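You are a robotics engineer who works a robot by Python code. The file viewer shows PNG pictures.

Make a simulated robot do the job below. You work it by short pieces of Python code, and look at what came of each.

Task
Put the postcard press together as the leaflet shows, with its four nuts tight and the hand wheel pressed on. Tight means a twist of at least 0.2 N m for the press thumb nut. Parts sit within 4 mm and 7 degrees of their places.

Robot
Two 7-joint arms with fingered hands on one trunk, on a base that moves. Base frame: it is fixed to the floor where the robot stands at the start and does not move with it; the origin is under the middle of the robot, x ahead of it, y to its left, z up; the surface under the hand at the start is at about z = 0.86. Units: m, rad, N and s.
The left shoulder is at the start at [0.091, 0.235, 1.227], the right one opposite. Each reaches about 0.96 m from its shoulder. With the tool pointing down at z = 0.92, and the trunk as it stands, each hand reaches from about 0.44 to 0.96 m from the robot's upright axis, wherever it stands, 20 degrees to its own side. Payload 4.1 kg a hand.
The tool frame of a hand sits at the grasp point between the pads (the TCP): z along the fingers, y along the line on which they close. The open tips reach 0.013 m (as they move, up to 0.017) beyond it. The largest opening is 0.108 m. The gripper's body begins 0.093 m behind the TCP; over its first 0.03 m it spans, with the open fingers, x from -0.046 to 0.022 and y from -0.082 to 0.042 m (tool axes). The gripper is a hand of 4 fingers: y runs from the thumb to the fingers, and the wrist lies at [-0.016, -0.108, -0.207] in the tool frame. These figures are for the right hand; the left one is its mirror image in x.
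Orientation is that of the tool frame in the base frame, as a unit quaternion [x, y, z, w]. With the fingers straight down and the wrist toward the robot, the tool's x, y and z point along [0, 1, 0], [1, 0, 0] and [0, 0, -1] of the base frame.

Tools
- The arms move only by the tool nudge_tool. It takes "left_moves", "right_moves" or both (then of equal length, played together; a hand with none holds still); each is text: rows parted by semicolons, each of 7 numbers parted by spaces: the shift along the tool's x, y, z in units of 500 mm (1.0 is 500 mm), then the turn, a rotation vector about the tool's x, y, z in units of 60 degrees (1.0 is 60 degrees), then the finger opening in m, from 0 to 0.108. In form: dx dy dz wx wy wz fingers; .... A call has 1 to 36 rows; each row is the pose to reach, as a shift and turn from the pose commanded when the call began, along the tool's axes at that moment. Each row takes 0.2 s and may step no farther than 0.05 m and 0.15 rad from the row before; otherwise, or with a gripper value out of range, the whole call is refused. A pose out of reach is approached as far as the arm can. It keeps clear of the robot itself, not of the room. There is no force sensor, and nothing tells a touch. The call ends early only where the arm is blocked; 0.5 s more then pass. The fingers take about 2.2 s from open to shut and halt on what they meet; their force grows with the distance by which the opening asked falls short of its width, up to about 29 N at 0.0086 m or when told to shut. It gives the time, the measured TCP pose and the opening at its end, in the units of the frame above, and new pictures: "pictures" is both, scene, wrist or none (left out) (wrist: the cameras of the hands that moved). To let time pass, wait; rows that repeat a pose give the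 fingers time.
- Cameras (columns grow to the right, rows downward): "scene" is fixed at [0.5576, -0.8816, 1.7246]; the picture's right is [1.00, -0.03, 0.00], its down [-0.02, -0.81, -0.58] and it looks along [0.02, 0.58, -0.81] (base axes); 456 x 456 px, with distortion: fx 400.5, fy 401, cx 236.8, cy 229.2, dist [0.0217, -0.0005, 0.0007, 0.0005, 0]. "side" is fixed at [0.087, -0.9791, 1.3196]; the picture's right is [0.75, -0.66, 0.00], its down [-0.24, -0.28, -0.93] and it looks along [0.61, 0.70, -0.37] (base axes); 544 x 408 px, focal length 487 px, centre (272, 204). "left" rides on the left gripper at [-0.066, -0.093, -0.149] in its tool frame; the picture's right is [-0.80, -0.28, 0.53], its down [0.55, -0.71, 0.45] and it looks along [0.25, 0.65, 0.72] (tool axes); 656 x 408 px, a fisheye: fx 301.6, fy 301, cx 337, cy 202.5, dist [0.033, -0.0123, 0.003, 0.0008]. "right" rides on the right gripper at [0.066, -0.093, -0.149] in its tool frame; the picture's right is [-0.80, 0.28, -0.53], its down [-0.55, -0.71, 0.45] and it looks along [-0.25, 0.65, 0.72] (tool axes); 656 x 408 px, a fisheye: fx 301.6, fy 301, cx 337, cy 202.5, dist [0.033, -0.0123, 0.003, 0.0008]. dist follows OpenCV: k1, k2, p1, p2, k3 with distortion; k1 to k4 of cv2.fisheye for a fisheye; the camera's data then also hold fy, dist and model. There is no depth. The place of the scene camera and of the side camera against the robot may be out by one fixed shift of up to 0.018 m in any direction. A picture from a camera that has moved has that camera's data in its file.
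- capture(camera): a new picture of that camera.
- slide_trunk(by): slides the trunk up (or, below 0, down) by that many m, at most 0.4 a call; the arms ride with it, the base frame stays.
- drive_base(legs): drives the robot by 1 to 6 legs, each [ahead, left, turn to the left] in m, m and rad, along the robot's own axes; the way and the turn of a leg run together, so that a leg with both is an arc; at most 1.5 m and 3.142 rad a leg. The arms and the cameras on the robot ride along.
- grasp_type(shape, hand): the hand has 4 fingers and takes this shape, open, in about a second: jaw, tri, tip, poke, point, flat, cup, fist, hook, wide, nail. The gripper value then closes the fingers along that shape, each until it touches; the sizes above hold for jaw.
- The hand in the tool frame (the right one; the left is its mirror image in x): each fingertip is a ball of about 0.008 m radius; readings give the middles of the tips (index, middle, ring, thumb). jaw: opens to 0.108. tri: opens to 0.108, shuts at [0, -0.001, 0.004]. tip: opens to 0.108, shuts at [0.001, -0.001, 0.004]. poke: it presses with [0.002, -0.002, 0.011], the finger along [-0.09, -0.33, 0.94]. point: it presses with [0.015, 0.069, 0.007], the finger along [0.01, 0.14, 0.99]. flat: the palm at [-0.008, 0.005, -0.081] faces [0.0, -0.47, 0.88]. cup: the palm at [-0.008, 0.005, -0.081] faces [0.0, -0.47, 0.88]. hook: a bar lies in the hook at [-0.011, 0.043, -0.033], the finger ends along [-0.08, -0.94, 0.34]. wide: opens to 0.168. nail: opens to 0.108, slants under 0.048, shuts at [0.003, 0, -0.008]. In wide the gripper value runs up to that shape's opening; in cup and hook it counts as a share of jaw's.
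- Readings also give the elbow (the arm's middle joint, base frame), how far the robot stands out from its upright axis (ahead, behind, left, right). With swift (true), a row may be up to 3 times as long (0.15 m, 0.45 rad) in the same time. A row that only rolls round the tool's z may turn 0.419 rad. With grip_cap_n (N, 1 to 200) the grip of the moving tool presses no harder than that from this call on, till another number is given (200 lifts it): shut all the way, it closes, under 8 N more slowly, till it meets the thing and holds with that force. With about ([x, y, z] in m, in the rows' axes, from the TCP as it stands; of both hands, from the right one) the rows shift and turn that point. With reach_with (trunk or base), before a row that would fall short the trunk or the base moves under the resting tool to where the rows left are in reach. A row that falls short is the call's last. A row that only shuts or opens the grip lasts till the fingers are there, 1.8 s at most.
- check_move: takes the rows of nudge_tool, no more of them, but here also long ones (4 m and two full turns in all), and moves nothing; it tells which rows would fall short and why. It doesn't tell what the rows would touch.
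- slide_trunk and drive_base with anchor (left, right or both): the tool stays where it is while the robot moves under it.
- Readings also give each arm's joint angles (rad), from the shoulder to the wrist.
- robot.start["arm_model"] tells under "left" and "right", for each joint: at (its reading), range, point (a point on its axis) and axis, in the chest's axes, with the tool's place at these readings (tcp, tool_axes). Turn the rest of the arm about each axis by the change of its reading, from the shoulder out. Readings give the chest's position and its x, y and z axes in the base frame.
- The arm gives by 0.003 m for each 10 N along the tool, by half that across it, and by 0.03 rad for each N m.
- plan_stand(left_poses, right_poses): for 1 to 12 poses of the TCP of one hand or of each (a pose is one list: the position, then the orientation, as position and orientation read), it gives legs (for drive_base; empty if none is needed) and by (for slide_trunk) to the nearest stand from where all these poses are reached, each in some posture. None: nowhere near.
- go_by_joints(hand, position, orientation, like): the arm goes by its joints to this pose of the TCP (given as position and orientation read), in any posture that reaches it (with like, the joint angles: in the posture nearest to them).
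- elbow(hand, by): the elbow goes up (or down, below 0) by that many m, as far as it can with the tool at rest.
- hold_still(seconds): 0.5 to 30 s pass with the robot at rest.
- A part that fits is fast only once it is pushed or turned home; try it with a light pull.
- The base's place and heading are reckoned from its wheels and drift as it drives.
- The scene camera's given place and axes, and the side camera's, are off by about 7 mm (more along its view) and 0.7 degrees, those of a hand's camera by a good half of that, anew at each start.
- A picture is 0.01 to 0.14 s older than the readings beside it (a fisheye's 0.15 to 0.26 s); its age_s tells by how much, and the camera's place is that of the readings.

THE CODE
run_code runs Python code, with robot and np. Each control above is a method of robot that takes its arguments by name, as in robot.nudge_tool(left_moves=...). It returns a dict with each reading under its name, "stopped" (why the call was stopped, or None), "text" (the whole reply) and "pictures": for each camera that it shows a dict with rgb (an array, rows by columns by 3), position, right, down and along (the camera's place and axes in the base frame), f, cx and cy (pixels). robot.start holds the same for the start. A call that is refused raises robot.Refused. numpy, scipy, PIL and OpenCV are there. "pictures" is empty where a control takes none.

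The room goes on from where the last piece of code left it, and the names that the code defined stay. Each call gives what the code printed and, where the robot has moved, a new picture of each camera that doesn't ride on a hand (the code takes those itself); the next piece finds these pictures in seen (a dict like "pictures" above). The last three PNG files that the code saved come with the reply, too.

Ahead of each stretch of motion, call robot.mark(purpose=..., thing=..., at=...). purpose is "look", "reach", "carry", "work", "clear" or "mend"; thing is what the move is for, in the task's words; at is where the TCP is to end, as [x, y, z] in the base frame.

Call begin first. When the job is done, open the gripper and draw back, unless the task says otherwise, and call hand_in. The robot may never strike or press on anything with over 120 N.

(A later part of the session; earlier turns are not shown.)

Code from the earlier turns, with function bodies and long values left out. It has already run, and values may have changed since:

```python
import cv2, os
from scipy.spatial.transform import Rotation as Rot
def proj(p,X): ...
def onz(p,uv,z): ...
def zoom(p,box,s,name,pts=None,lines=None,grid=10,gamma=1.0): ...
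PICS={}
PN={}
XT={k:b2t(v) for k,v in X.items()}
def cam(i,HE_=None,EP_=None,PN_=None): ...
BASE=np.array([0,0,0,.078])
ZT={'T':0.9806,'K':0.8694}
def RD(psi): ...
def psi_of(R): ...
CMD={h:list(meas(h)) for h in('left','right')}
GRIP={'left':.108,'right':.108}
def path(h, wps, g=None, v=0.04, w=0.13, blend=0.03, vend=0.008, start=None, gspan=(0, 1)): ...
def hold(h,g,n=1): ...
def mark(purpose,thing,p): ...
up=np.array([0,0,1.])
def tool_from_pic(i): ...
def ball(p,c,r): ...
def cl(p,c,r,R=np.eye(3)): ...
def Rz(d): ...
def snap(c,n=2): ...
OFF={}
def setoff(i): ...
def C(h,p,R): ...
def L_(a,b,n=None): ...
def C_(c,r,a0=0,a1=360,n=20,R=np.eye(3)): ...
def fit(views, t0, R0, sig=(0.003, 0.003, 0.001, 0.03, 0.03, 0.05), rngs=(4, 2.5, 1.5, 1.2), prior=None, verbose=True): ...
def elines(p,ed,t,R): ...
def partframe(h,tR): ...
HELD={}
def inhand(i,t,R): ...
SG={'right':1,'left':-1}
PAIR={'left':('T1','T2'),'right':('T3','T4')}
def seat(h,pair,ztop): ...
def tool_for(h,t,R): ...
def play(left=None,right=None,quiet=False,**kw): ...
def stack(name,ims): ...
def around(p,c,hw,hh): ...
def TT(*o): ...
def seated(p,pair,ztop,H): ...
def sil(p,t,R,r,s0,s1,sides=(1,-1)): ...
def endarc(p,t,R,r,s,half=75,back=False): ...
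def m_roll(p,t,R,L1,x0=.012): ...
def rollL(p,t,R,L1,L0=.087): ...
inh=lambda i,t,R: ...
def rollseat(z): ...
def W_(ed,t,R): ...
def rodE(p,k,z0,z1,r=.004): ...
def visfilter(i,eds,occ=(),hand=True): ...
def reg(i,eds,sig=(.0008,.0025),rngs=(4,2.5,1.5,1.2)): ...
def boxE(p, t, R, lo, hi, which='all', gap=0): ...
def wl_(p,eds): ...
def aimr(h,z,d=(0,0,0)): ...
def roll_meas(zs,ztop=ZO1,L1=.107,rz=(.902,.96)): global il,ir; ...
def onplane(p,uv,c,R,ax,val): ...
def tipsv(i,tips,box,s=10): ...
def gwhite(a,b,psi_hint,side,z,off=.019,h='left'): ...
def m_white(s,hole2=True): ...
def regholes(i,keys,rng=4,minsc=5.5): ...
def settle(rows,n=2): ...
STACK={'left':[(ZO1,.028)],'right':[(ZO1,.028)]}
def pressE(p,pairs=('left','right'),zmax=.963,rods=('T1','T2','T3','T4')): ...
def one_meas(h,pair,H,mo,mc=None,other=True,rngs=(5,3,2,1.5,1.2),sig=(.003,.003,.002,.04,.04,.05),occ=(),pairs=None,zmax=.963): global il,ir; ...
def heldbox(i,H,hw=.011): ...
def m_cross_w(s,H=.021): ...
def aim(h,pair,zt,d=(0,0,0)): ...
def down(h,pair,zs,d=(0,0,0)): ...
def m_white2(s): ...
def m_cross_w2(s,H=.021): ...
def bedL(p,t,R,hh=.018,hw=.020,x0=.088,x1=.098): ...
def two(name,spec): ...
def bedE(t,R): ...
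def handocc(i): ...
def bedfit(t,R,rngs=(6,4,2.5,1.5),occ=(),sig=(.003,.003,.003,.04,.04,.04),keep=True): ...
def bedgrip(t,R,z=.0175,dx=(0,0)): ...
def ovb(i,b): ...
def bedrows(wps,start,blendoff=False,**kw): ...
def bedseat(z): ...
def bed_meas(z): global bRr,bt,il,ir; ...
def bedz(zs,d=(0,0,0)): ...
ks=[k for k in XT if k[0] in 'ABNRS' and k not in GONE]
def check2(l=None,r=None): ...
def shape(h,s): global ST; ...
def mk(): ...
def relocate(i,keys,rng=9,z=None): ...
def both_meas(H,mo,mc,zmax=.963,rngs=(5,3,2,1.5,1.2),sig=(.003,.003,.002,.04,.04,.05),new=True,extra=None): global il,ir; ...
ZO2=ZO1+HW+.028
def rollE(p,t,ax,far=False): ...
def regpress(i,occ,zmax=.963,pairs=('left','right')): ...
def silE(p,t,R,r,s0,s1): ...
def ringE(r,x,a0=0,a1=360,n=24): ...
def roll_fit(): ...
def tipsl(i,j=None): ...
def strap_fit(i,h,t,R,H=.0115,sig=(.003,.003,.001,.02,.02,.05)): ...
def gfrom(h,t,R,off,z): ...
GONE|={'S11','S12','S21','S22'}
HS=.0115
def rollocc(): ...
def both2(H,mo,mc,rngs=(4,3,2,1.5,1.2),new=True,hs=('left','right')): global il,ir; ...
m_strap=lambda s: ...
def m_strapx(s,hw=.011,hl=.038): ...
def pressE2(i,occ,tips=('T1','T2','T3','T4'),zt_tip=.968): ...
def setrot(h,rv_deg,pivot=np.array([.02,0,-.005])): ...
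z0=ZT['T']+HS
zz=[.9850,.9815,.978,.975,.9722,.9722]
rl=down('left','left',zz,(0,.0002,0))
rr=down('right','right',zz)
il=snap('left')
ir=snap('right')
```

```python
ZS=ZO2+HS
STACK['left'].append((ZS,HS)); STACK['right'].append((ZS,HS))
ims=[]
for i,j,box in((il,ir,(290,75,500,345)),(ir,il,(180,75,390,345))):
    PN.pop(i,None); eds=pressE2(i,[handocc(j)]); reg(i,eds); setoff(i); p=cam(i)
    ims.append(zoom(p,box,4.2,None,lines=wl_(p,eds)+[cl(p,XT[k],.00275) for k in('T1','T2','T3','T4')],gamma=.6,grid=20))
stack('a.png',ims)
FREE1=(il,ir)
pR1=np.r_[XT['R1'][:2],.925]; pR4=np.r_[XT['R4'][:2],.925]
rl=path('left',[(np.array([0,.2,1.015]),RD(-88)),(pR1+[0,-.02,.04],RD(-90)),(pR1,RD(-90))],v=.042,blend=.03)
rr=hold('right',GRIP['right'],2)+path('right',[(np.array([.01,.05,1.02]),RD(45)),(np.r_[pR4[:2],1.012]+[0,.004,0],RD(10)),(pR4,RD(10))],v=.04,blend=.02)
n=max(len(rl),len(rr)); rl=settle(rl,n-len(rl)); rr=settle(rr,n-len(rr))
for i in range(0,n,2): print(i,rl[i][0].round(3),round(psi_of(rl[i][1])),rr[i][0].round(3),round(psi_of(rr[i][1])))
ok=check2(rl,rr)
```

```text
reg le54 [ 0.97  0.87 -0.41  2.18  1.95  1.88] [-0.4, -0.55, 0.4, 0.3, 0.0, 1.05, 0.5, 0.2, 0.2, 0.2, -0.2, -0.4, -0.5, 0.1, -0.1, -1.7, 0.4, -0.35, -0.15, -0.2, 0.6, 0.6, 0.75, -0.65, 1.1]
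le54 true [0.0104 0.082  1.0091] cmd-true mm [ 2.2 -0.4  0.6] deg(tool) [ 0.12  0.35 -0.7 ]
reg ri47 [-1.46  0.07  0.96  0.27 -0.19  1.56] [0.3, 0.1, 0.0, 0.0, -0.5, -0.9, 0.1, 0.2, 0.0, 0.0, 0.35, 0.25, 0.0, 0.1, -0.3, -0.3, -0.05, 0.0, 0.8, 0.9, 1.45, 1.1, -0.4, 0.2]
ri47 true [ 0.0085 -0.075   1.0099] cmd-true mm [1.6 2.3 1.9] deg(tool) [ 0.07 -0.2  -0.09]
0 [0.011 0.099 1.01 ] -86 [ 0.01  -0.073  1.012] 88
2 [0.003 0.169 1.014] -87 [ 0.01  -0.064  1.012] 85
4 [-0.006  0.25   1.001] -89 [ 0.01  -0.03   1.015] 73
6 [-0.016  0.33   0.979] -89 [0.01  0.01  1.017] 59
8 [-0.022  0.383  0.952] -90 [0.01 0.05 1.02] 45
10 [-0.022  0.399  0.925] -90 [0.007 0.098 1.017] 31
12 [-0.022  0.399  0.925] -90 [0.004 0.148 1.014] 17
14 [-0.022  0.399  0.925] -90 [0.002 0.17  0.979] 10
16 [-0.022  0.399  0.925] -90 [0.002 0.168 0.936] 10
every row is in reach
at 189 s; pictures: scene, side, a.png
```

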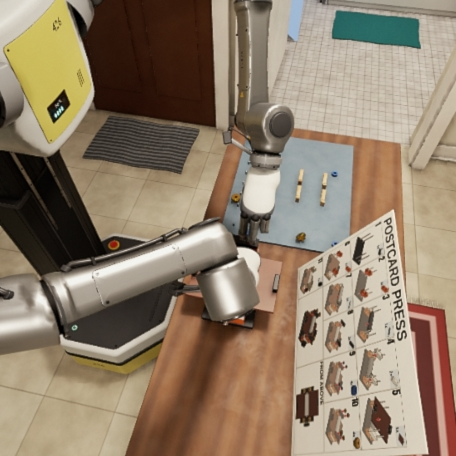

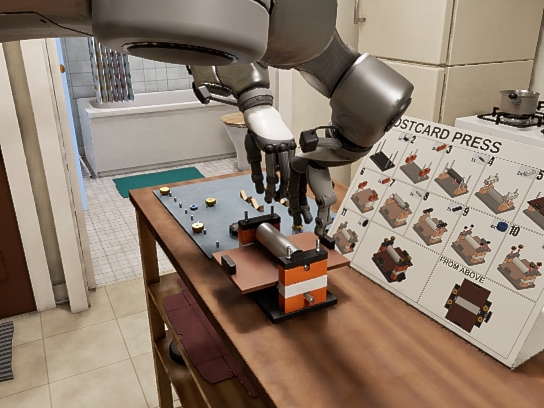

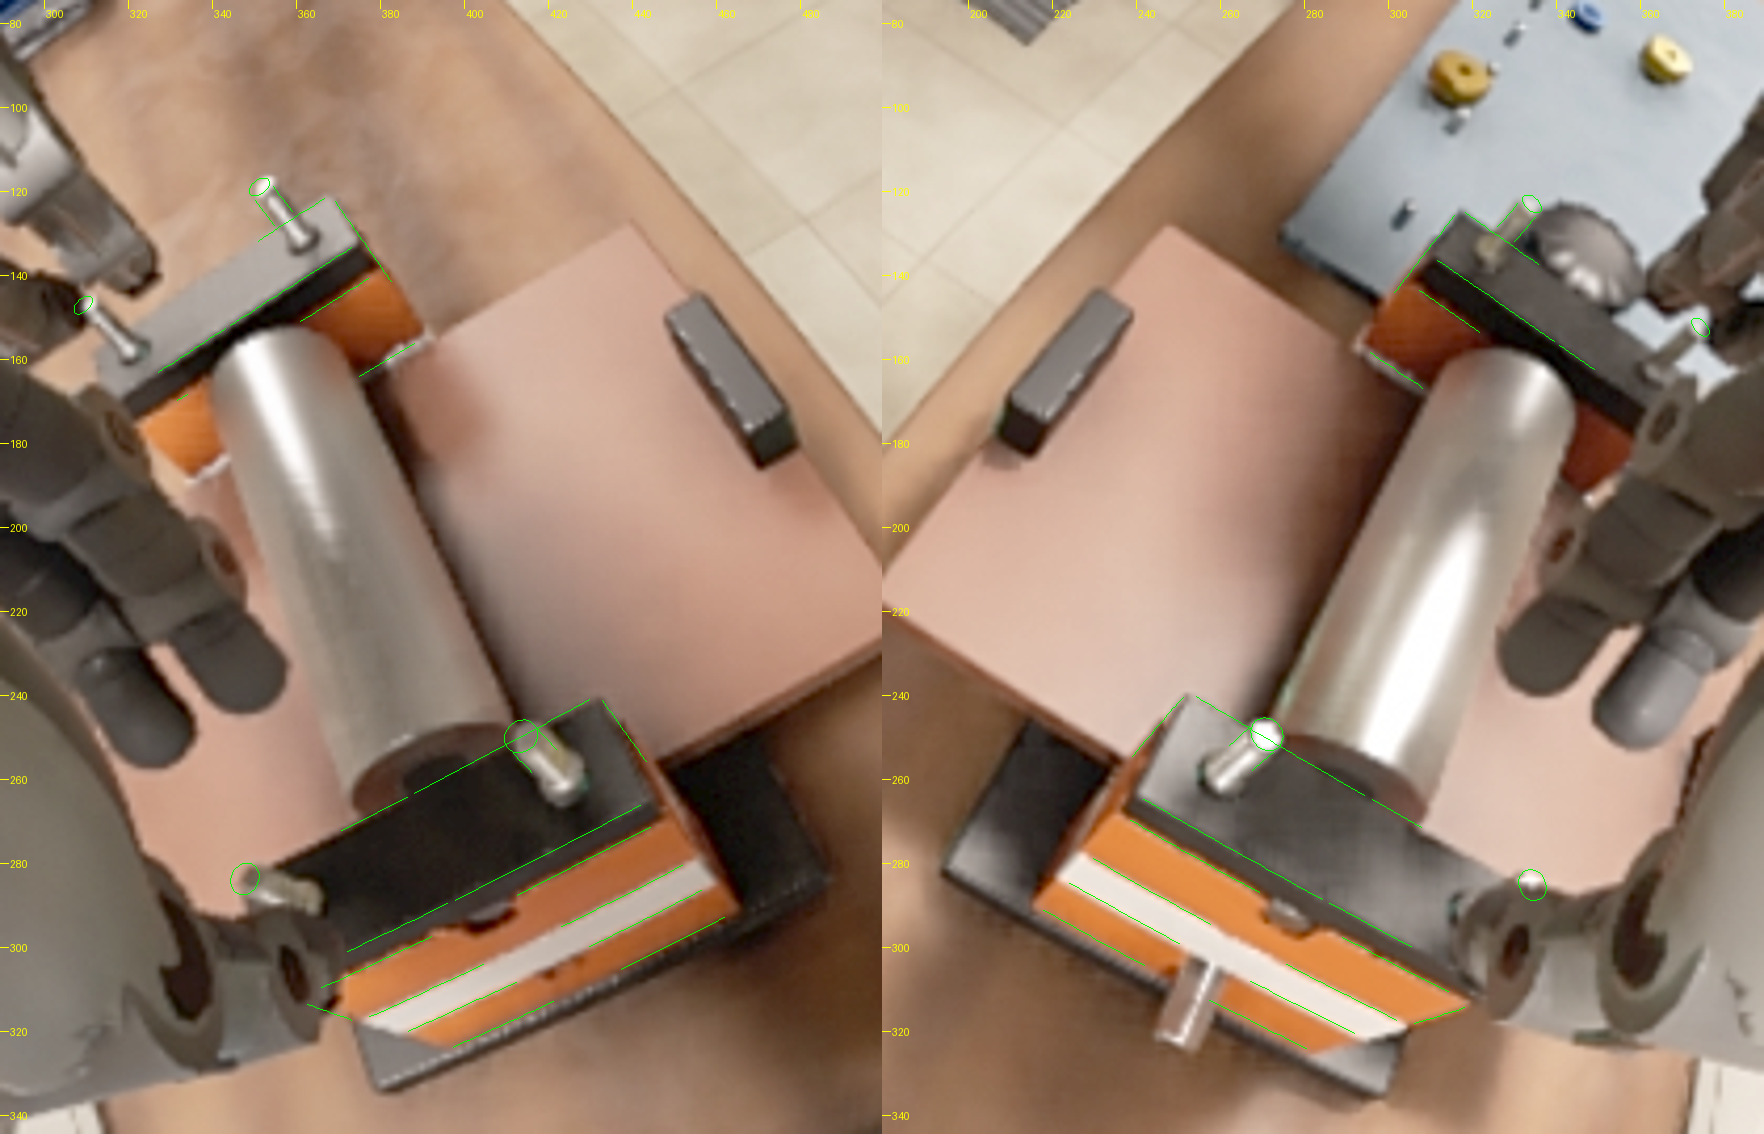

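```python
mark('reach','blue rings',np.r_[XT['R1'][:2],.873])
play(left=rl,right=rr)
shape('left','nail'); shape('right','nail')
il=snap('left'); ir=snap('right')
print(PICS[il]['tips'],PICS[ir]['tips'])
stack('a.png',[zoom(cam(i),(0,0,656,408),1.4,None,pts=proj(cam(i),np.array([XT[k] for k in ks if k not in GONE])),grid=50) for i in (il,ir)])
a=relocate(il,['R1','N2','N3','N1','R4'],rng=6); print()
b=relocate(ir,['R4','N3','R1','N2'],rng=6)
setoff(il); setoff(ir)
```

```text
left p [-0.0217  0.3969  0.9249] psi -89.9 zax [-0.0062  0.0013 -1.    ] err mm [ 0.6 -1.9 -0.1] deg [0.07 0.35 0.09] w 0.0319 q [ 1.72  0.95 -2.54  1.95  0.63  0.27  0.55] stop None
right p [0.002  0.1679 0.9245] psi 10.1 zax [-0.0011 -0.0017 -1.    ] err mm [-0.4  0.  -0.5] deg [-0.1   0.06  0.06] w 0.0321 q [ 1.02  0.73 -1.52  2.13  0.36 -1.36  1.62] stop None
[[-0.0001  0.0583  0.0037]
 [ 0.0097 -0.0036 -0.0501]
 [ 0.0276 -0.0087 -0.0597]
 [ 0.0072 -0.0604  0.0016]] [[-0.0001  0.0602  0.0042]
 [-0.0101 -0.0037 -0.0478]
 [-0.0266 -0.0069 -0.0589]
 [-0.0063 -0.0595  0.0016]]
R1 [-0.0242  0.3972  0.8728] d mm [-1.9 -1.6  0. ] sc 8.5
N2 [0.0138 0.3957 0.8808] d mm [-7.2 -2.2  0. ] sc 4.5
N3 [-0.059   0.2725  0.8808] d mm [-2.6 -1.6  0. ] sc 14.8
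N1 [-0.0554  0.5217  0.8808] d mm [ 0.6 -4.9  0. ] sc 1.3
R4 [0.0004 0.1664 0.8728] d mm [-2.  -1.5  0. ] sc 12.5

R4 [0.0027 0.1653 0.8728] d mm [ 0.3 -2.6  0. ] sc 12.8
N3 [-0.0563  0.2717  0.8808] d mm [ 0.2 -2.3  0. ] sc 15.7
R1 [-0.0219  0.3959  0.8728] d mm [ 0.5 -2.9  0. ] sc 11.0
N2 [0.0278 0.4018 0.8808] d mm [6.8 3.8 0. ] sc 8.3
le55 true [-0.0244  0.3984  0.9246] cmd-true mm [2.1 0.4 0.4] deg(tool) [-0.03  0.52 -0.04]
ri48 true [0.0006 0.1668 0.9247] cmd-true mm [1.9 1.  0.3] deg(tool) [-0.02 -0.01 -0.1 ]
at 195 s; pictures: scene, side, a.png
```

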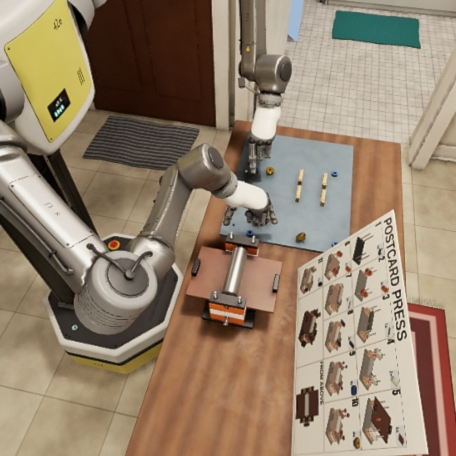

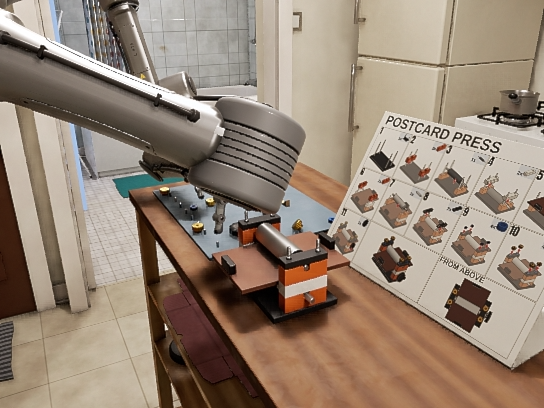

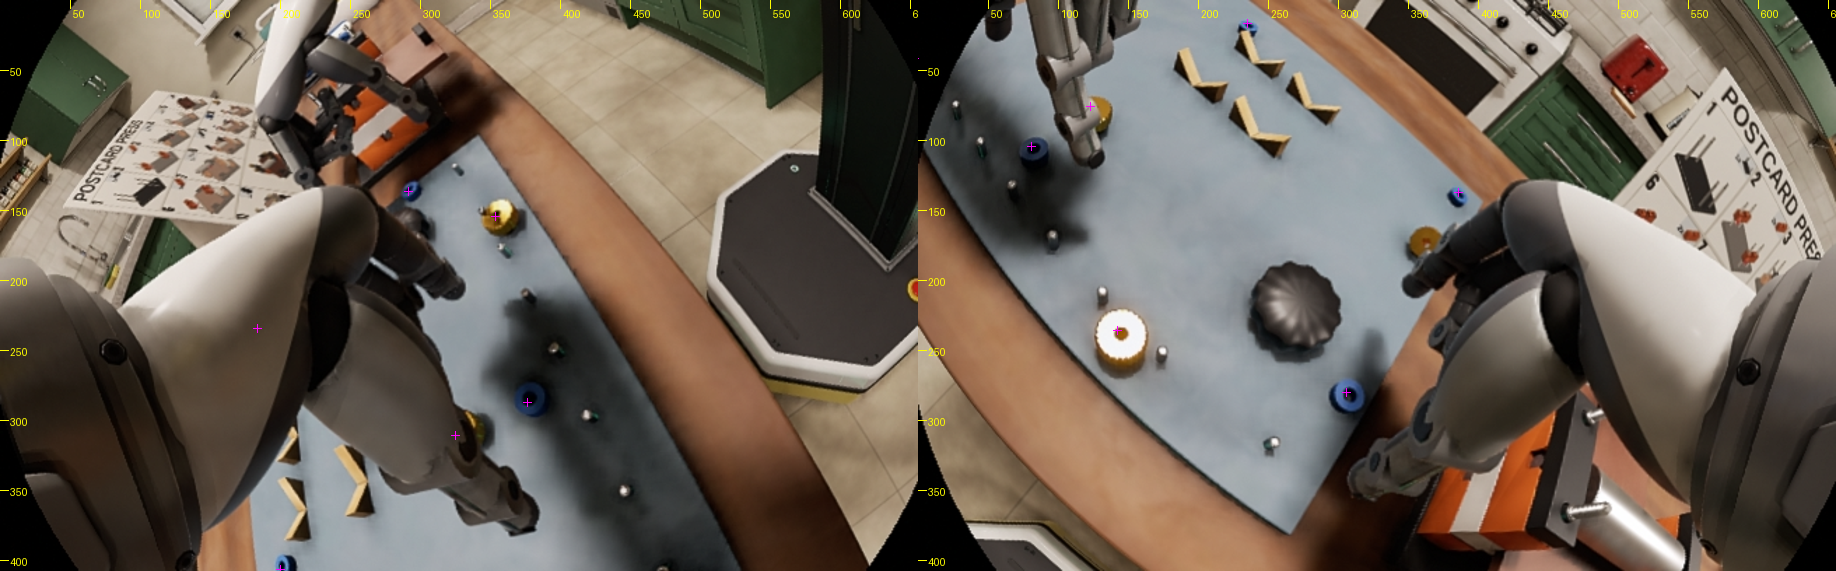

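```python
RP={'left':a['R1'],'right':b['R4']}; RPS={'left':-90,'right':10}
rows={}
for h in('left','right'):
    R=RD(RPS[h]); p=np.r_[RP[h][:2],.890]-R[:,0]*.002*SG[h]; cp,cR=C(h,p,R); p0=CMD[h][0]
    fz=[.08,.2,.34,.5,.66,.82,.94,1,1,1]; gs=[.098,.088,.078,.068,.058,.048,.038,.028,.028,.028]
    rows[h]=[(np.r_[p0[:2]+(cp-p0)[:2]*min(1,f*2.2),p0[2]+(cp[2]-p0[2])*f],cR,g) for f,g in zip(fz,gs)]
play(left=rows['left'],right=rows['right'])
il=snap('left'); ir=snap('right'); print(PICS[il]['tips'],PICS[ir]['tips'])
a=relocate(il,['R1','N3'],rng=6); b=relocate(ir,['R4','N3'],rng=6); setoff(il); setoff(ir)
stack('a.png',[zoom(cam(i),around(cam(i),o[k],55,65),8,None,lines=[cl(cam(i),o[k],.0043),cl(cam(i),o[k],.0085),cl(cam(i),o[k]-up*.008,.0085)]+tipsl(i),gamma=.6,grid=20) for i,o,k in((il,a,'R1'),(ir,b,'R4'))])
```

```text
left p [-0.0205  0.3958  0.8916] psi -89.9 zax [ 0.002   0.0002 -1.    ] err mm [-0.3 -1.7  1.2] deg [0.04 0.4  0.05] w 0.0283 q [ 1.62  0.93 -2.47  1.9   0.63  0.24  0.51] stop None
right p [0.0055 0.1653 0.8899] psi 10.1 zax [-0.0028 -0.0006 -1.    ] err mm [ 0.6  0.9 -0.4] deg [-0.02  0.18 -0.04] w 0.0286 q [ 0.96  0.71 -1.54  2.05  0.3  -1.3   1.61] stop None
[[-0.0013  0.023  -0.0068]
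 [ 0.0095 -0.004  -0.0502]
 [ 0.0276 -0.0087 -0.0597]
 [-0.0003 -0.0227 -0.0092]] [[ 0.0011  0.0214 -0.0085]
 [-0.0092 -0.0037 -0.0507]
 [-0.0272 -0.007  -0.0591]
 [ 0.0003 -0.0226 -0.0089]]
R1 [-0.0225  0.3965  0.8728] d mm [-0.1 -2.3  0. ] sc 6.3
N3 [-0.0569  0.2707  0.8808] d mm [-0.5 -3.3  0. ] sc 12.0
R4 [0.0038 0.1645 0.8728] d mm [ 1.4 -3.4  0. ] sc 11.2
N3 [-0.0561  0.2719  0.8808] d mm [ 0.4 -2.1  0. ] sc 15.6
le56 true [-0.0212  0.396   0.8917] cmd-true mm [ 1.   1.6 -1.3] deg(tool) [-0.09  0.57  0.01]
ri49 true [0.0045 0.1633 0.8907] cmd-true mm [ 0.4  1.1 -0.4] deg(tool) [-0.1  -0.07 -0.07]
at 198 s; pictures: scene, side, a.png
```

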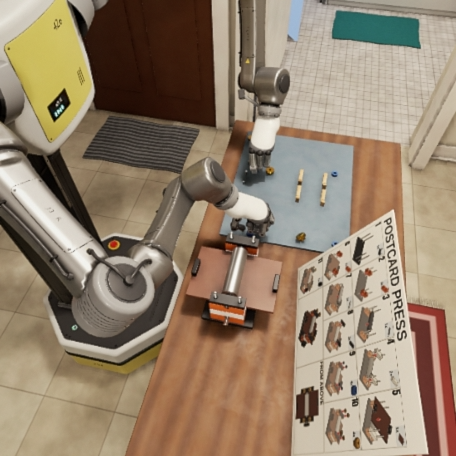

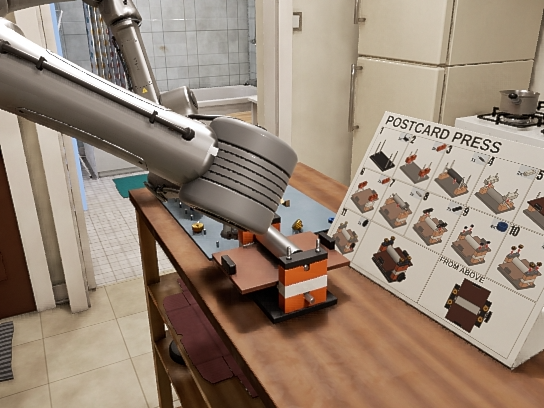

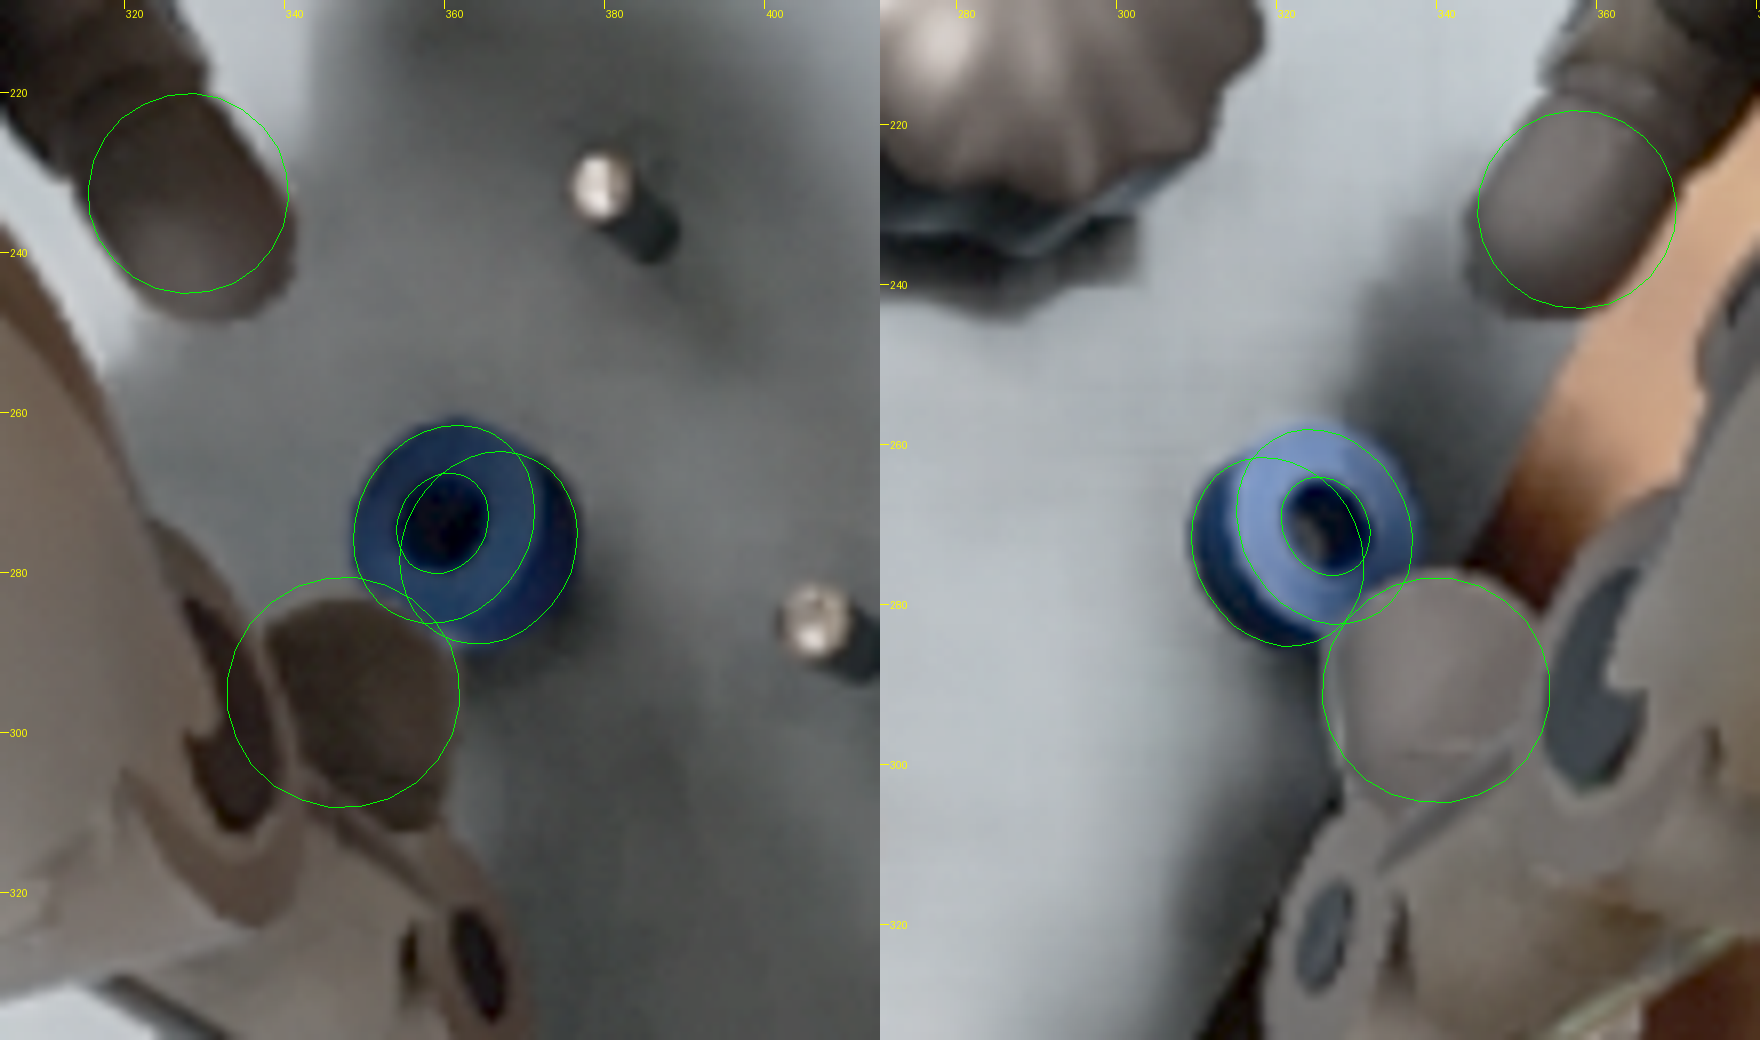

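```python
RP={'left':a['R1'],'right':b['R4']}
rows={}
for h in('left','right'):
    R=RD(RPS[h]); p=np.r_[RP[h][:2],.8692]-R[:,0]*.0012*SG[h]; cp,cR=C(h,p,R)
    rows[h]=[(cp+up*z,cR,.028) for z in(.015,.008,.003,0,0)]
play(left=rows['left'],right=rows['right'],grip_cap_n=5)
play(left=hold('left',0.,2),right=hold('right',0.,2))
il=snap('left'); ir=snap('right'); print(PICS[il]['tips'],PICS[ir]['tips'])
stack('a.png',[zoom(cam(i),around(cam(i),RP[h],55,65),8,None,lines=[cl(cam(i),RP[h],.0043),cl(cam(i),RP[h],.009)],gamma=.6,grid=20) for i,h in((il,'left'),(ir,'right'))])
```

```text
left p [-0.0206  0.3963  0.8705] psi -89.9 zax [ 0.0126 -0.0046 -0.9999] err mm [-0.3 -1.7  2.6] deg [-0.18 -0.15  0.1 ] w 0.028 q [ 1.54  0.93 -2.43  1.86  0.62  0.23  0.47] stop None
right p [0.0041 0.1642 0.8682] psi 10.0 zax [ 0.0006 -0.0028 -1.    ] err mm [-0.3 -0.3 -0.6] deg [-0.11  0.07 -0.1 ] w 0.0287 q [ 0.94  0.69 -1.57  2.    0.25 -1.27  1.62] stop None
left p [-0.0207  0.3965  0.8709] psi -89.9 zax [ 0.0126 -0.0046 -0.9999] err mm [-0.4 -1.6  3. ] deg [-0.18 -0.15  0.1 ] w 0.0115 q [ 1.54  0.93 -2.43  1.86  0.62  0.23  0.48] stop None
right p [0.0036 0.1644 0.8678] psi 10.0 zax [-0.0028 -0.0006 -1.    ] err mm [-0.7 -0.1 -1. ] deg [ 0.02  0.26 -0.1 ] w 0.0139 q [ 0.94  0.69 -1.57  2.    0.25 -1.27  1.62] stop None
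[[-0.0027  0.0129 -0.0068]
 [ 0.009  -0.0036 -0.0579]
 [ 0.0269 -0.0071 -0.0658]
 [-0.0012 -0.0146 -0.0089]] [[ 0.0024  0.0145 -0.0077]
 [-0.009  -0.0039 -0.0579]
 [-0.0268 -0.0061 -0.0654]
 [ 0.0008 -0.013  -0.0093]]
at 201 s; pictures: scene, side, a.png
```

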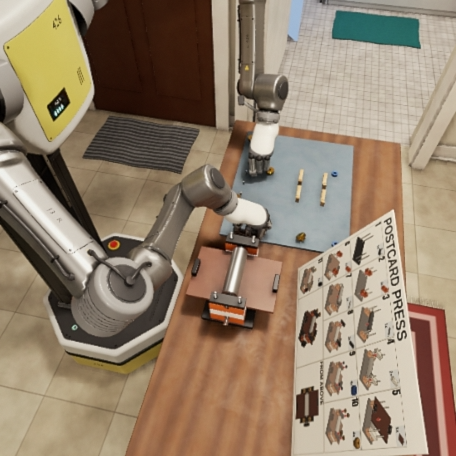

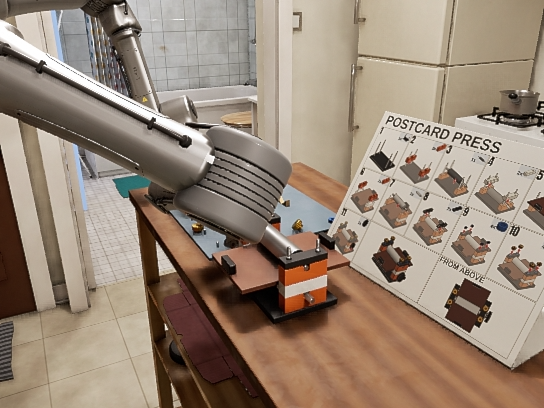

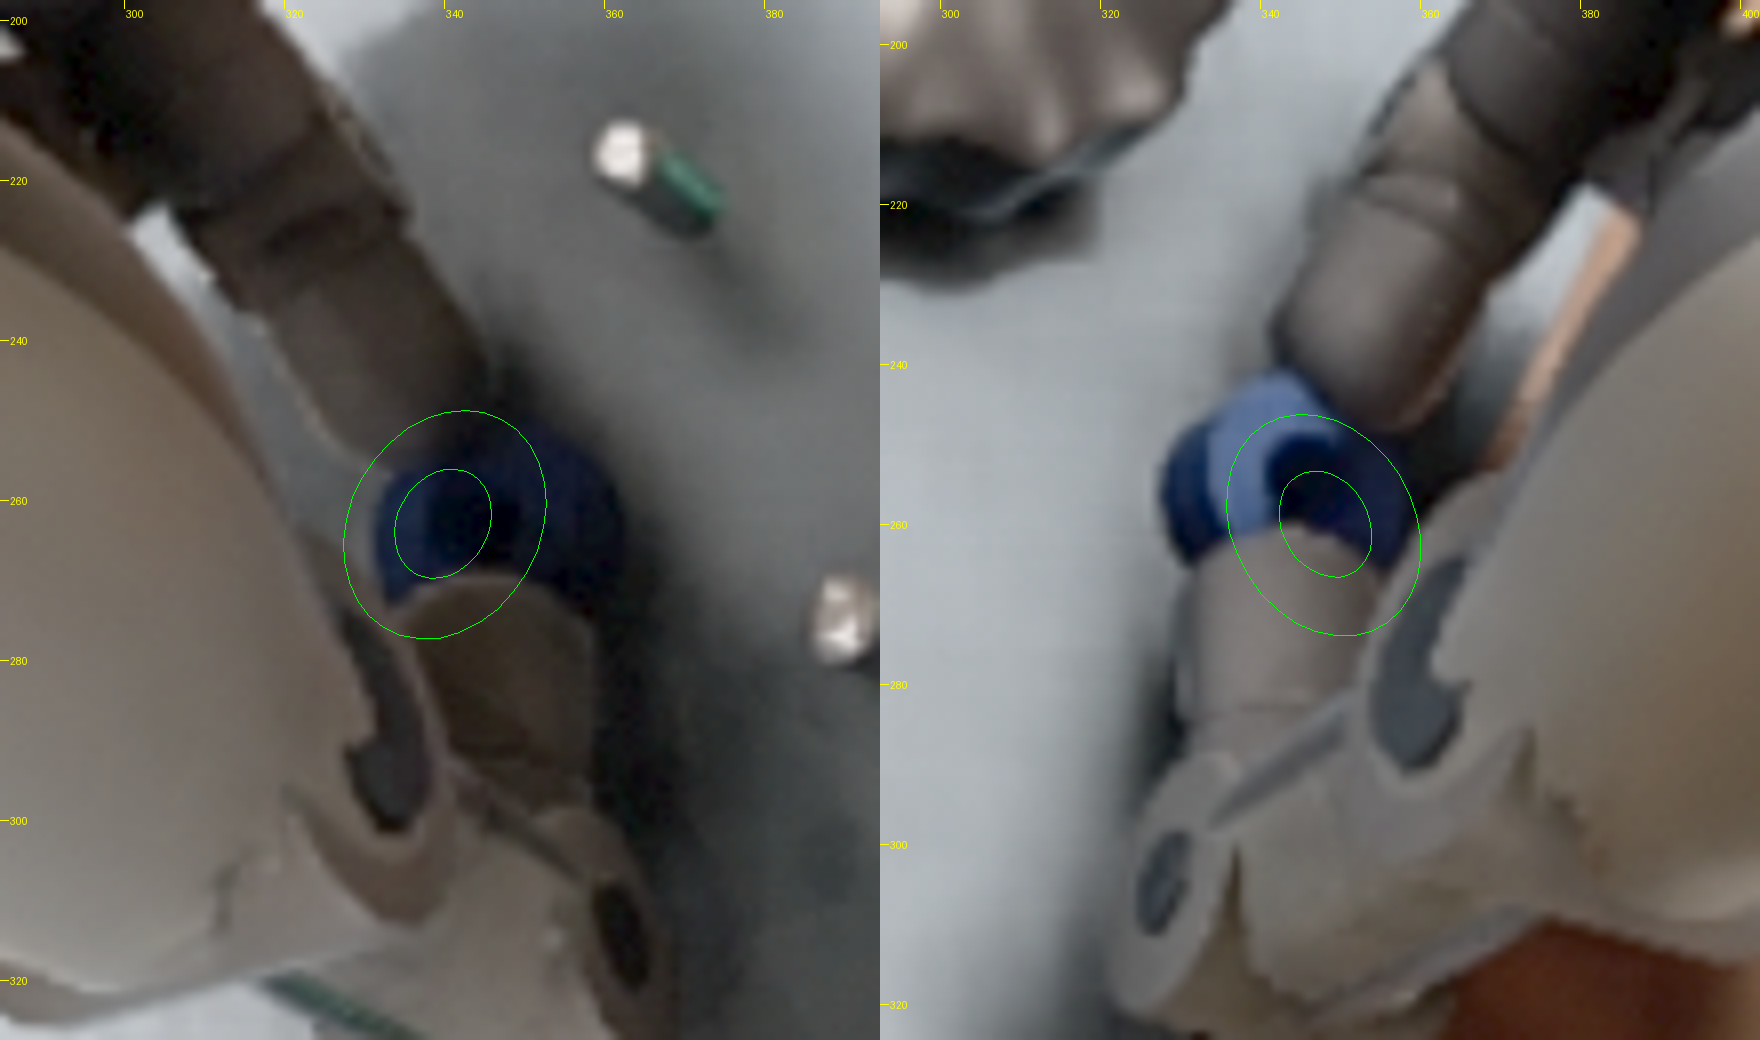

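```python
mark('carry','blue rings',np.r_[XT['T2'][:2],.963])
play(left=[(CMD['left'][0]+up*z,CMD['left'][1],0.) for z in(.008,.016,.024,.032,.032)],right=[(CMD['right'][0]+up*z,CMD['right'][1],0.) for z in(.008,.016,.024,.032,.032)])
il=snap('left'); ir=snap('right'); print(PICS[il]['tips'],PICS[ir]['tips']); GONE|={'R1','R4'}
ims=[]
for i,h in((il,'left'),(ir,'right')):
    tp,tR=tool_from_pic(i); ims.append(zoom(cam(i),around(cam(i),tp,40,45),11,None,gamma=.5,grid=10))
stack('a.png',ims)
```

```text
left p [-0.0199  0.3981  0.9009] psi -89.8 zax [ 0.0126 -0.0045 -0.9999] err mm [0.4 0.1 1. ] deg [-0.18 -0.15  0.22] w 0.0104 q [ 1.63  0.95 -2.47  1.91  0.61  0.24  0.51] stop None
right p [0.0053 0.1645 0.9008] psi 10.0 zax [-0.0011 -0.0017 -1.    ] err mm [ 0.9 -0.  -0. ] deg [-0.05  0.17 -0.1 ] w 0.0132 q [ 0.97  0.72 -1.53  2.07  0.31 -1.32  1.6 ] stop None
[[-0.0031  0.0123 -0.0064]
 [ 0.009  -0.0036 -0.0579]
 [ 0.0273 -0.0061 -0.0661]
 [-0.0012 -0.0146 -0.0089]] [[ 0.0024  0.0145 -0.0077]
 [-0.0096 -0.0028 -0.0612]
 [-0.0275 -0.0064 -0.0687]
 [ 0.001  -0.0146 -0.0089]]
at 202 s; pictures: scene, side, a.png
```

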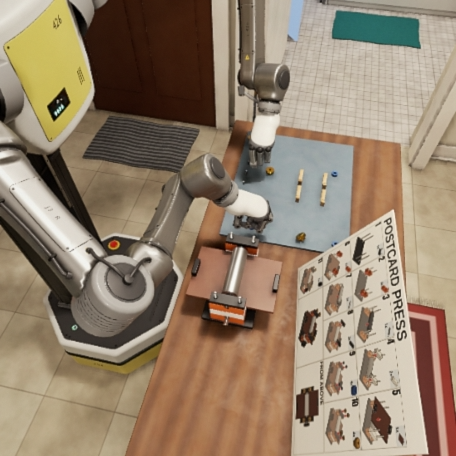

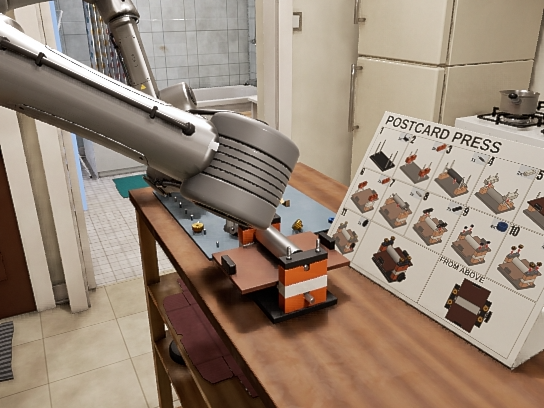

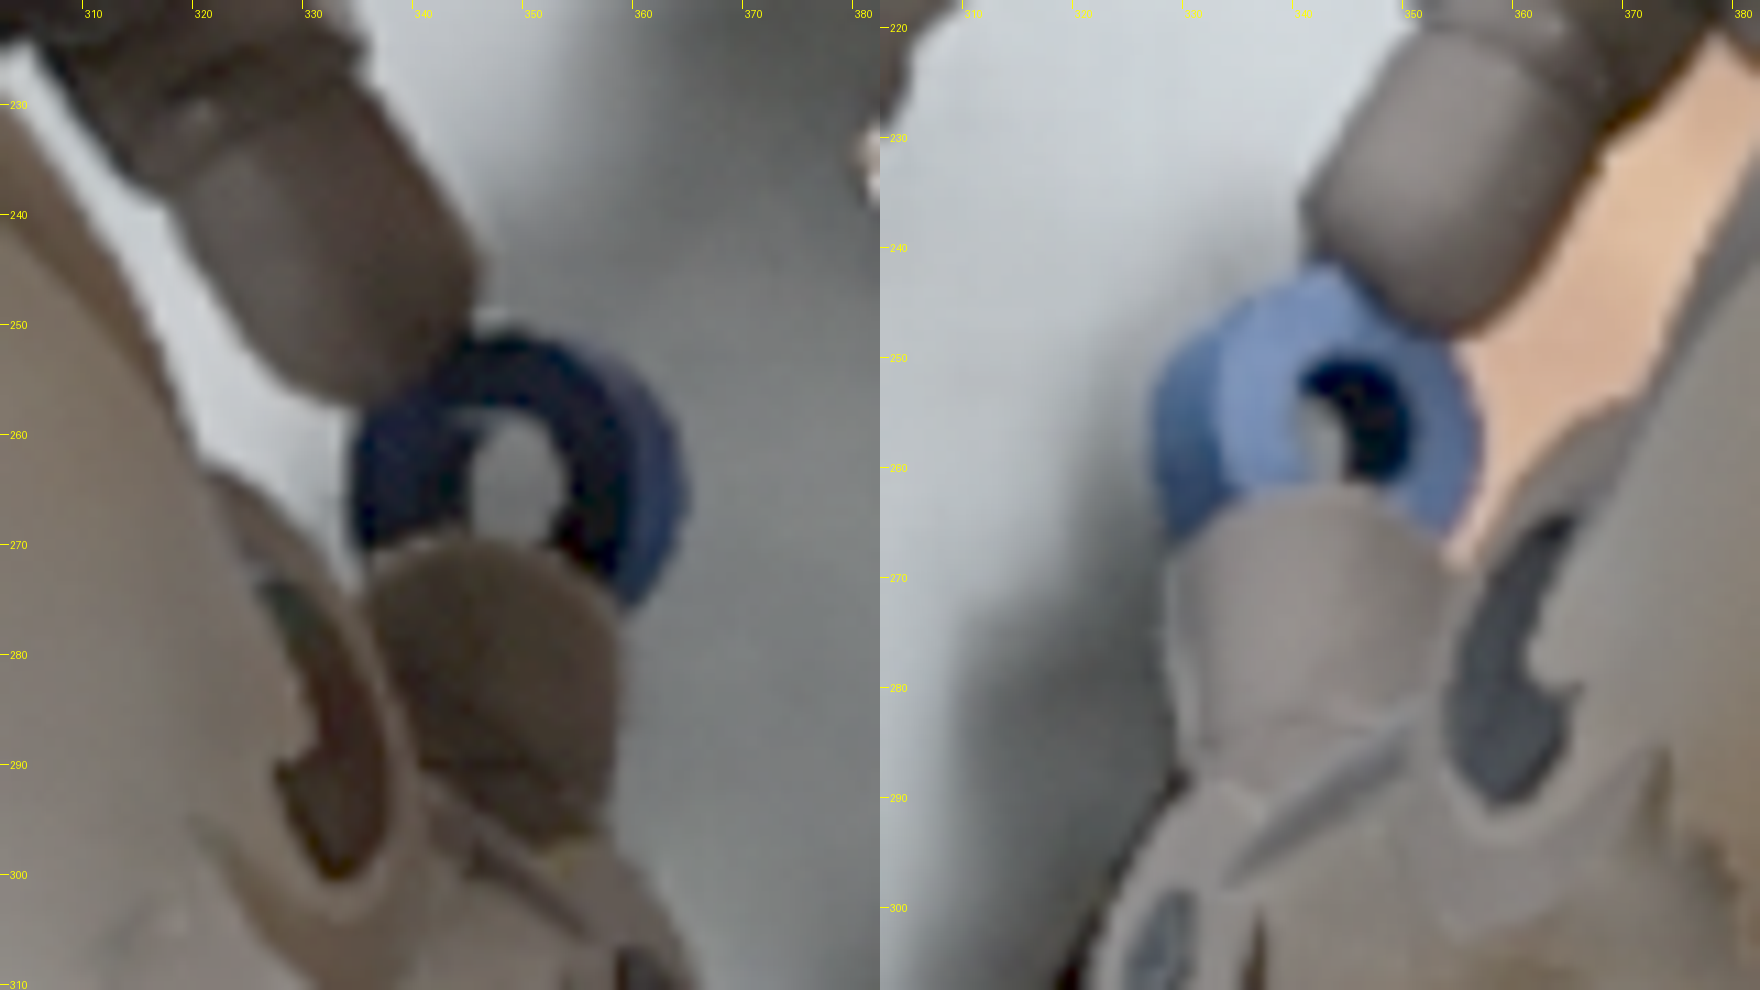

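```python
HR=.008
def ringE0(p,t,R,r=.009,rh=.0043,H=HR,n=40):
    # visible edges of a ring with top centre t (part frame), filtered later
    c=R.T@(p['position']-t); a0=np.degrees(np.arctan2(c[1],c[0]))
    return [C_([0,0,0],r,0,360,n),C_([0,0,0],rh,0,360,24),C_([0,0,-H],r,a0-80,a0+80,20)]
def fingmask(i,j,rad=.0095,ks=(0,3)):
    p=cam(i); m=np.zeros(p['rgb'].shape[:2],np.uint8); tp,tR=tool_from_pic(j)
    for k in ks:
        c=tp+tR@PICS[j]['tips'][k]; cv2.fillPoly(m,[ball(p,c,rad).round().astype(np.int32)],1)
    return m
def mfilter(p,ed,t,R,m):
    out=[]
    for W,Tn in ed:
        u=proj(p,t+W@R.T).round().astype(int); v=m[np.clip(u[:,1],0,m.shape[0]-1),np.clip(u[:,0],0,m.shape[1]-1)]==0
        if v.sum()>1: out.append((W[v],Tn[v]))
    return out
import cv2
ims=[]
for i,h,uv in((il,'left',(347,264.5)),(ir,'right',(345.3,256))):
    p=cam(i); tp,tR=tool_from_pic(i); t=np.ravel(onz(p,np.array(uv),tp[2]+(.002 if h=='left' else .004))); R=partframe(h,tR)
    for it in range(2):
        ed=mfilter(p,ringE0(p,t,R),t,R,fingmask(i,i,.009)); t,R=fit([(p,ed)],t,R,sig=(.002,.002,.0007,.15,.15,.001),rngs=(2.5,1.5,1.2))
    inhand(i,t,R); ims.append(zoom(p,around(p,tp,40,45),11,None,lines=elines(p,ed,t,R),gamma=.5,grid=10))
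stack('a.png',ims)
```

```text
fit t [-0.0248  0.3994  0.9021] d mm [ 0.5 -0.2 -0.3] rot deg [-12.4   -1.72  -0.  ] med 0.37 n 43 sd [0.25 0.42 0.65 2.86 1.64 0.06]
fit t [-0.0247  0.3992  0.9019] d mm [ 0.1 -0.2 -0.2] rot deg [-3.89  0.4  -0.  ] med 0.29 n 43 sd [0.25 0.41 0.66 2.06 1.47 0.06]
in tool [-3.1 -1.2 -1.6] rot [16.28  1.33  0.22]
fit t [0.0074 0.1663 0.9033] d mm [ 0.5 -0.2 -0.3] rot deg [-1.24 -0.9   0.  ] med 0.3 n 50 sd [0.48 0.24 0.62 1.69 2.1  0.06]
fit t [0.0077 0.1663 0.903 ] d mm [ 0.3  0.  -0.3] rot deg [-1.13  0.42 -0.  ] med 0.28 n 49 sd [0.47 0.24 0.62 1.71 2.17 0.06]
in tool [ 1.5  3.5 -3.4] rot [-0.05  2.42  0.01]
at 202 s; pictures: a.png
```

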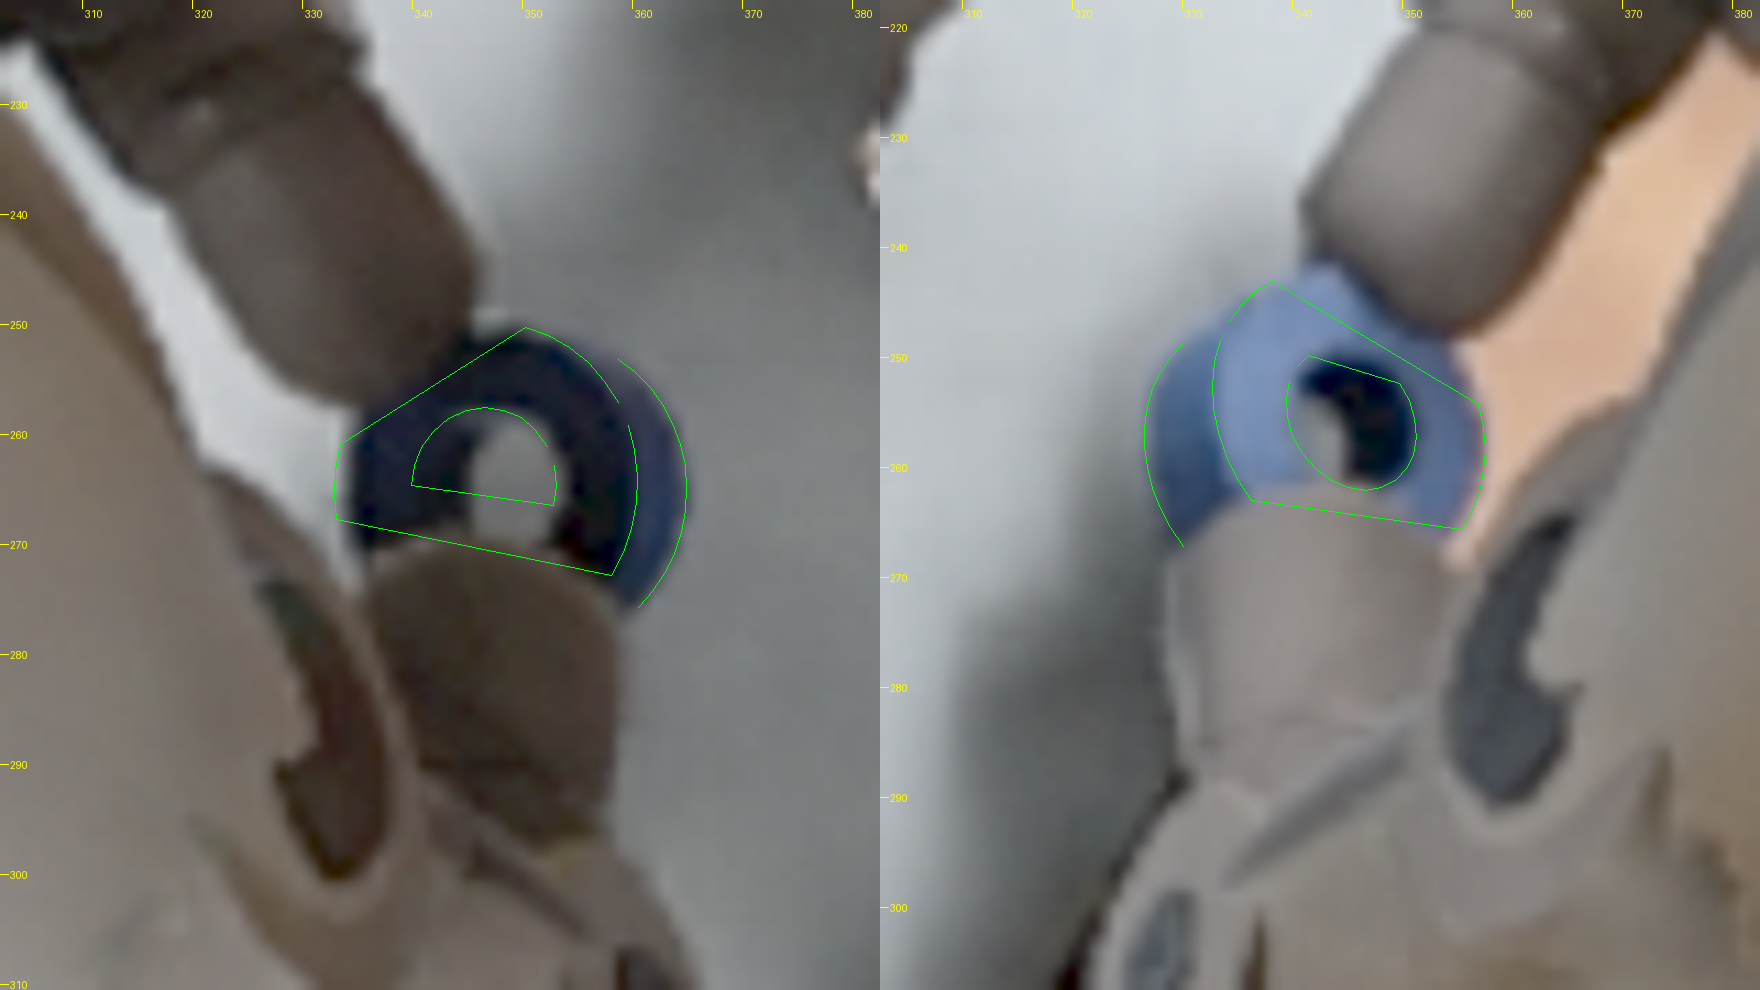

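```python
def rodseat(k,ztop): return np.r_[XT[k][:2],ztop],Rz(180+np.degrees(BASE[2]))
def aimk(h,k,ztop,d=(0,0,0),yaw=0):
    t,R=rodseat(k,ztop); return C(h,*tool_for(h,t+d,Rz(yaw)@R))
setrot('left',[13,1,0],pivot=np.array([0,0,-.004])); setrot('right',[0,1,0],pivot=np.array([0,0,-.004]))
OFF['left']=(np.array([.002,.0,0.0003]),np.eye(3)); OFF['right']=(np.array([.0012,.002,.0015]),np.eye(3))
ZH=ZT['T']+HR+.008
pl,Rl=aimk('left','T2',ZH); pr,Rr=aimk('right','T4',ZH); print(pl,Rl[:,2],psi_of(Rl),pr,psi_of(Rr))
cl_,cr_=CMD['left'],CMD['right']
rr=path('right',[(np.r_[cr_[0][:2],1.015],RD(18)),(np.array([.015,.04,1.022]),RD(58)),(pr+[0,.012,.016],Rr),(pr,Rr)],v=.04,blend=.018)
rl=hold('left',0,3)+path('left',[(cl_[0]+[0,-.005,.04],None),(np.array([.0,.25,1.005]),None),(pl+[0.0,.04,.018],Rl),(pl,Rl)],v=.032,blend=.025)
n=max(len(rl),len(rr))+2; rl=settle(rl,n-len(rl)); rr=settle(rr,n-len(rr))
for i in range(0,n,2): print(i,rl[i][0].round(3),round(psi_of(rl[i][1])),rr[i][0].round(3),round(psi_of(rr[i][1])))
if check2(rl,rr):
    play(left=rl,right=rr)
    il=snap('left'); ir=snap('right')
    stack('a.png',[zoom(cam(il),(260,60,480,345),4,None,gamma=.6,grid=20),zoom(cam(ir),(200,60,420,345),4,None,gamma=.6,grid=20)])
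```

```text
left [16.28  1.33  0.22] -> [13, 1, 0] [-0.0031 -0.0009 -0.0016]
right [-0.05  2.42  0.01] -> [0, 1, 0] [ 0.0014  0.0035 -0.0034]
[0.0282 0.0793 0.9951] [-0.015   0.2251 -0.9742] -90.7136912937269 [ 0.024  -0.0779  0.9948] 89.40223739907319
0 [-0.02   0.398  0.9  ] -90 [0.004 0.164 0.918] 11
2 [-0.02   0.398  0.9  ] -90 [0.004 0.164 0.983] 16
4 [-0.019  0.386  0.939] -90 [0.007 0.138 1.016] 26
6 [-0.012  0.334  0.967] -90 [0.01  0.094 1.019] 41
8 [-0.004  0.279  0.992] -90 [0.014 0.049 1.021] 55
10 [0.006 0.221 1.007] -90 [0.018 0.002 1.018] 69
12 [0.019 0.161 1.011] -90 [ 0.022 -0.044  1.013] 83
14 [0.028 0.107 1.007] -91 [ 0.024 -0.071  1.003] 89
16 [0.028 0.079 0.995] -91 [ 0.024 -0.078  0.995] 89
18 [0.028 0.079 0.995] -91 [ 0.024 -0.078  0.995] 89
every row is in reach
left p [0.0289 0.078  0.9973] psi -91.1 zax [-0.0181  0.2219 -0.9749] err mm [ 0.7 -1.3  2.2] deg [-0.19  0.25 -0.29] w 0.0114 q [ 2.06  0.14 -2.53  1.45  0.51  0.44  1.51] stop None
right p [ 0.0246 -0.0767  0.9947] psi 89.3 zax [-0.0168  0.0062 -0.9998] err mm [ 0.6  1.2 -0.1] deg [ 0.34 -0.04 -0.11] w 0.0122 q [ 1.25  1.29 -1.45  1.8   2.2  -0.88 -1.11] stop None
at 207 s; pictures: scene, side, a.png
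```

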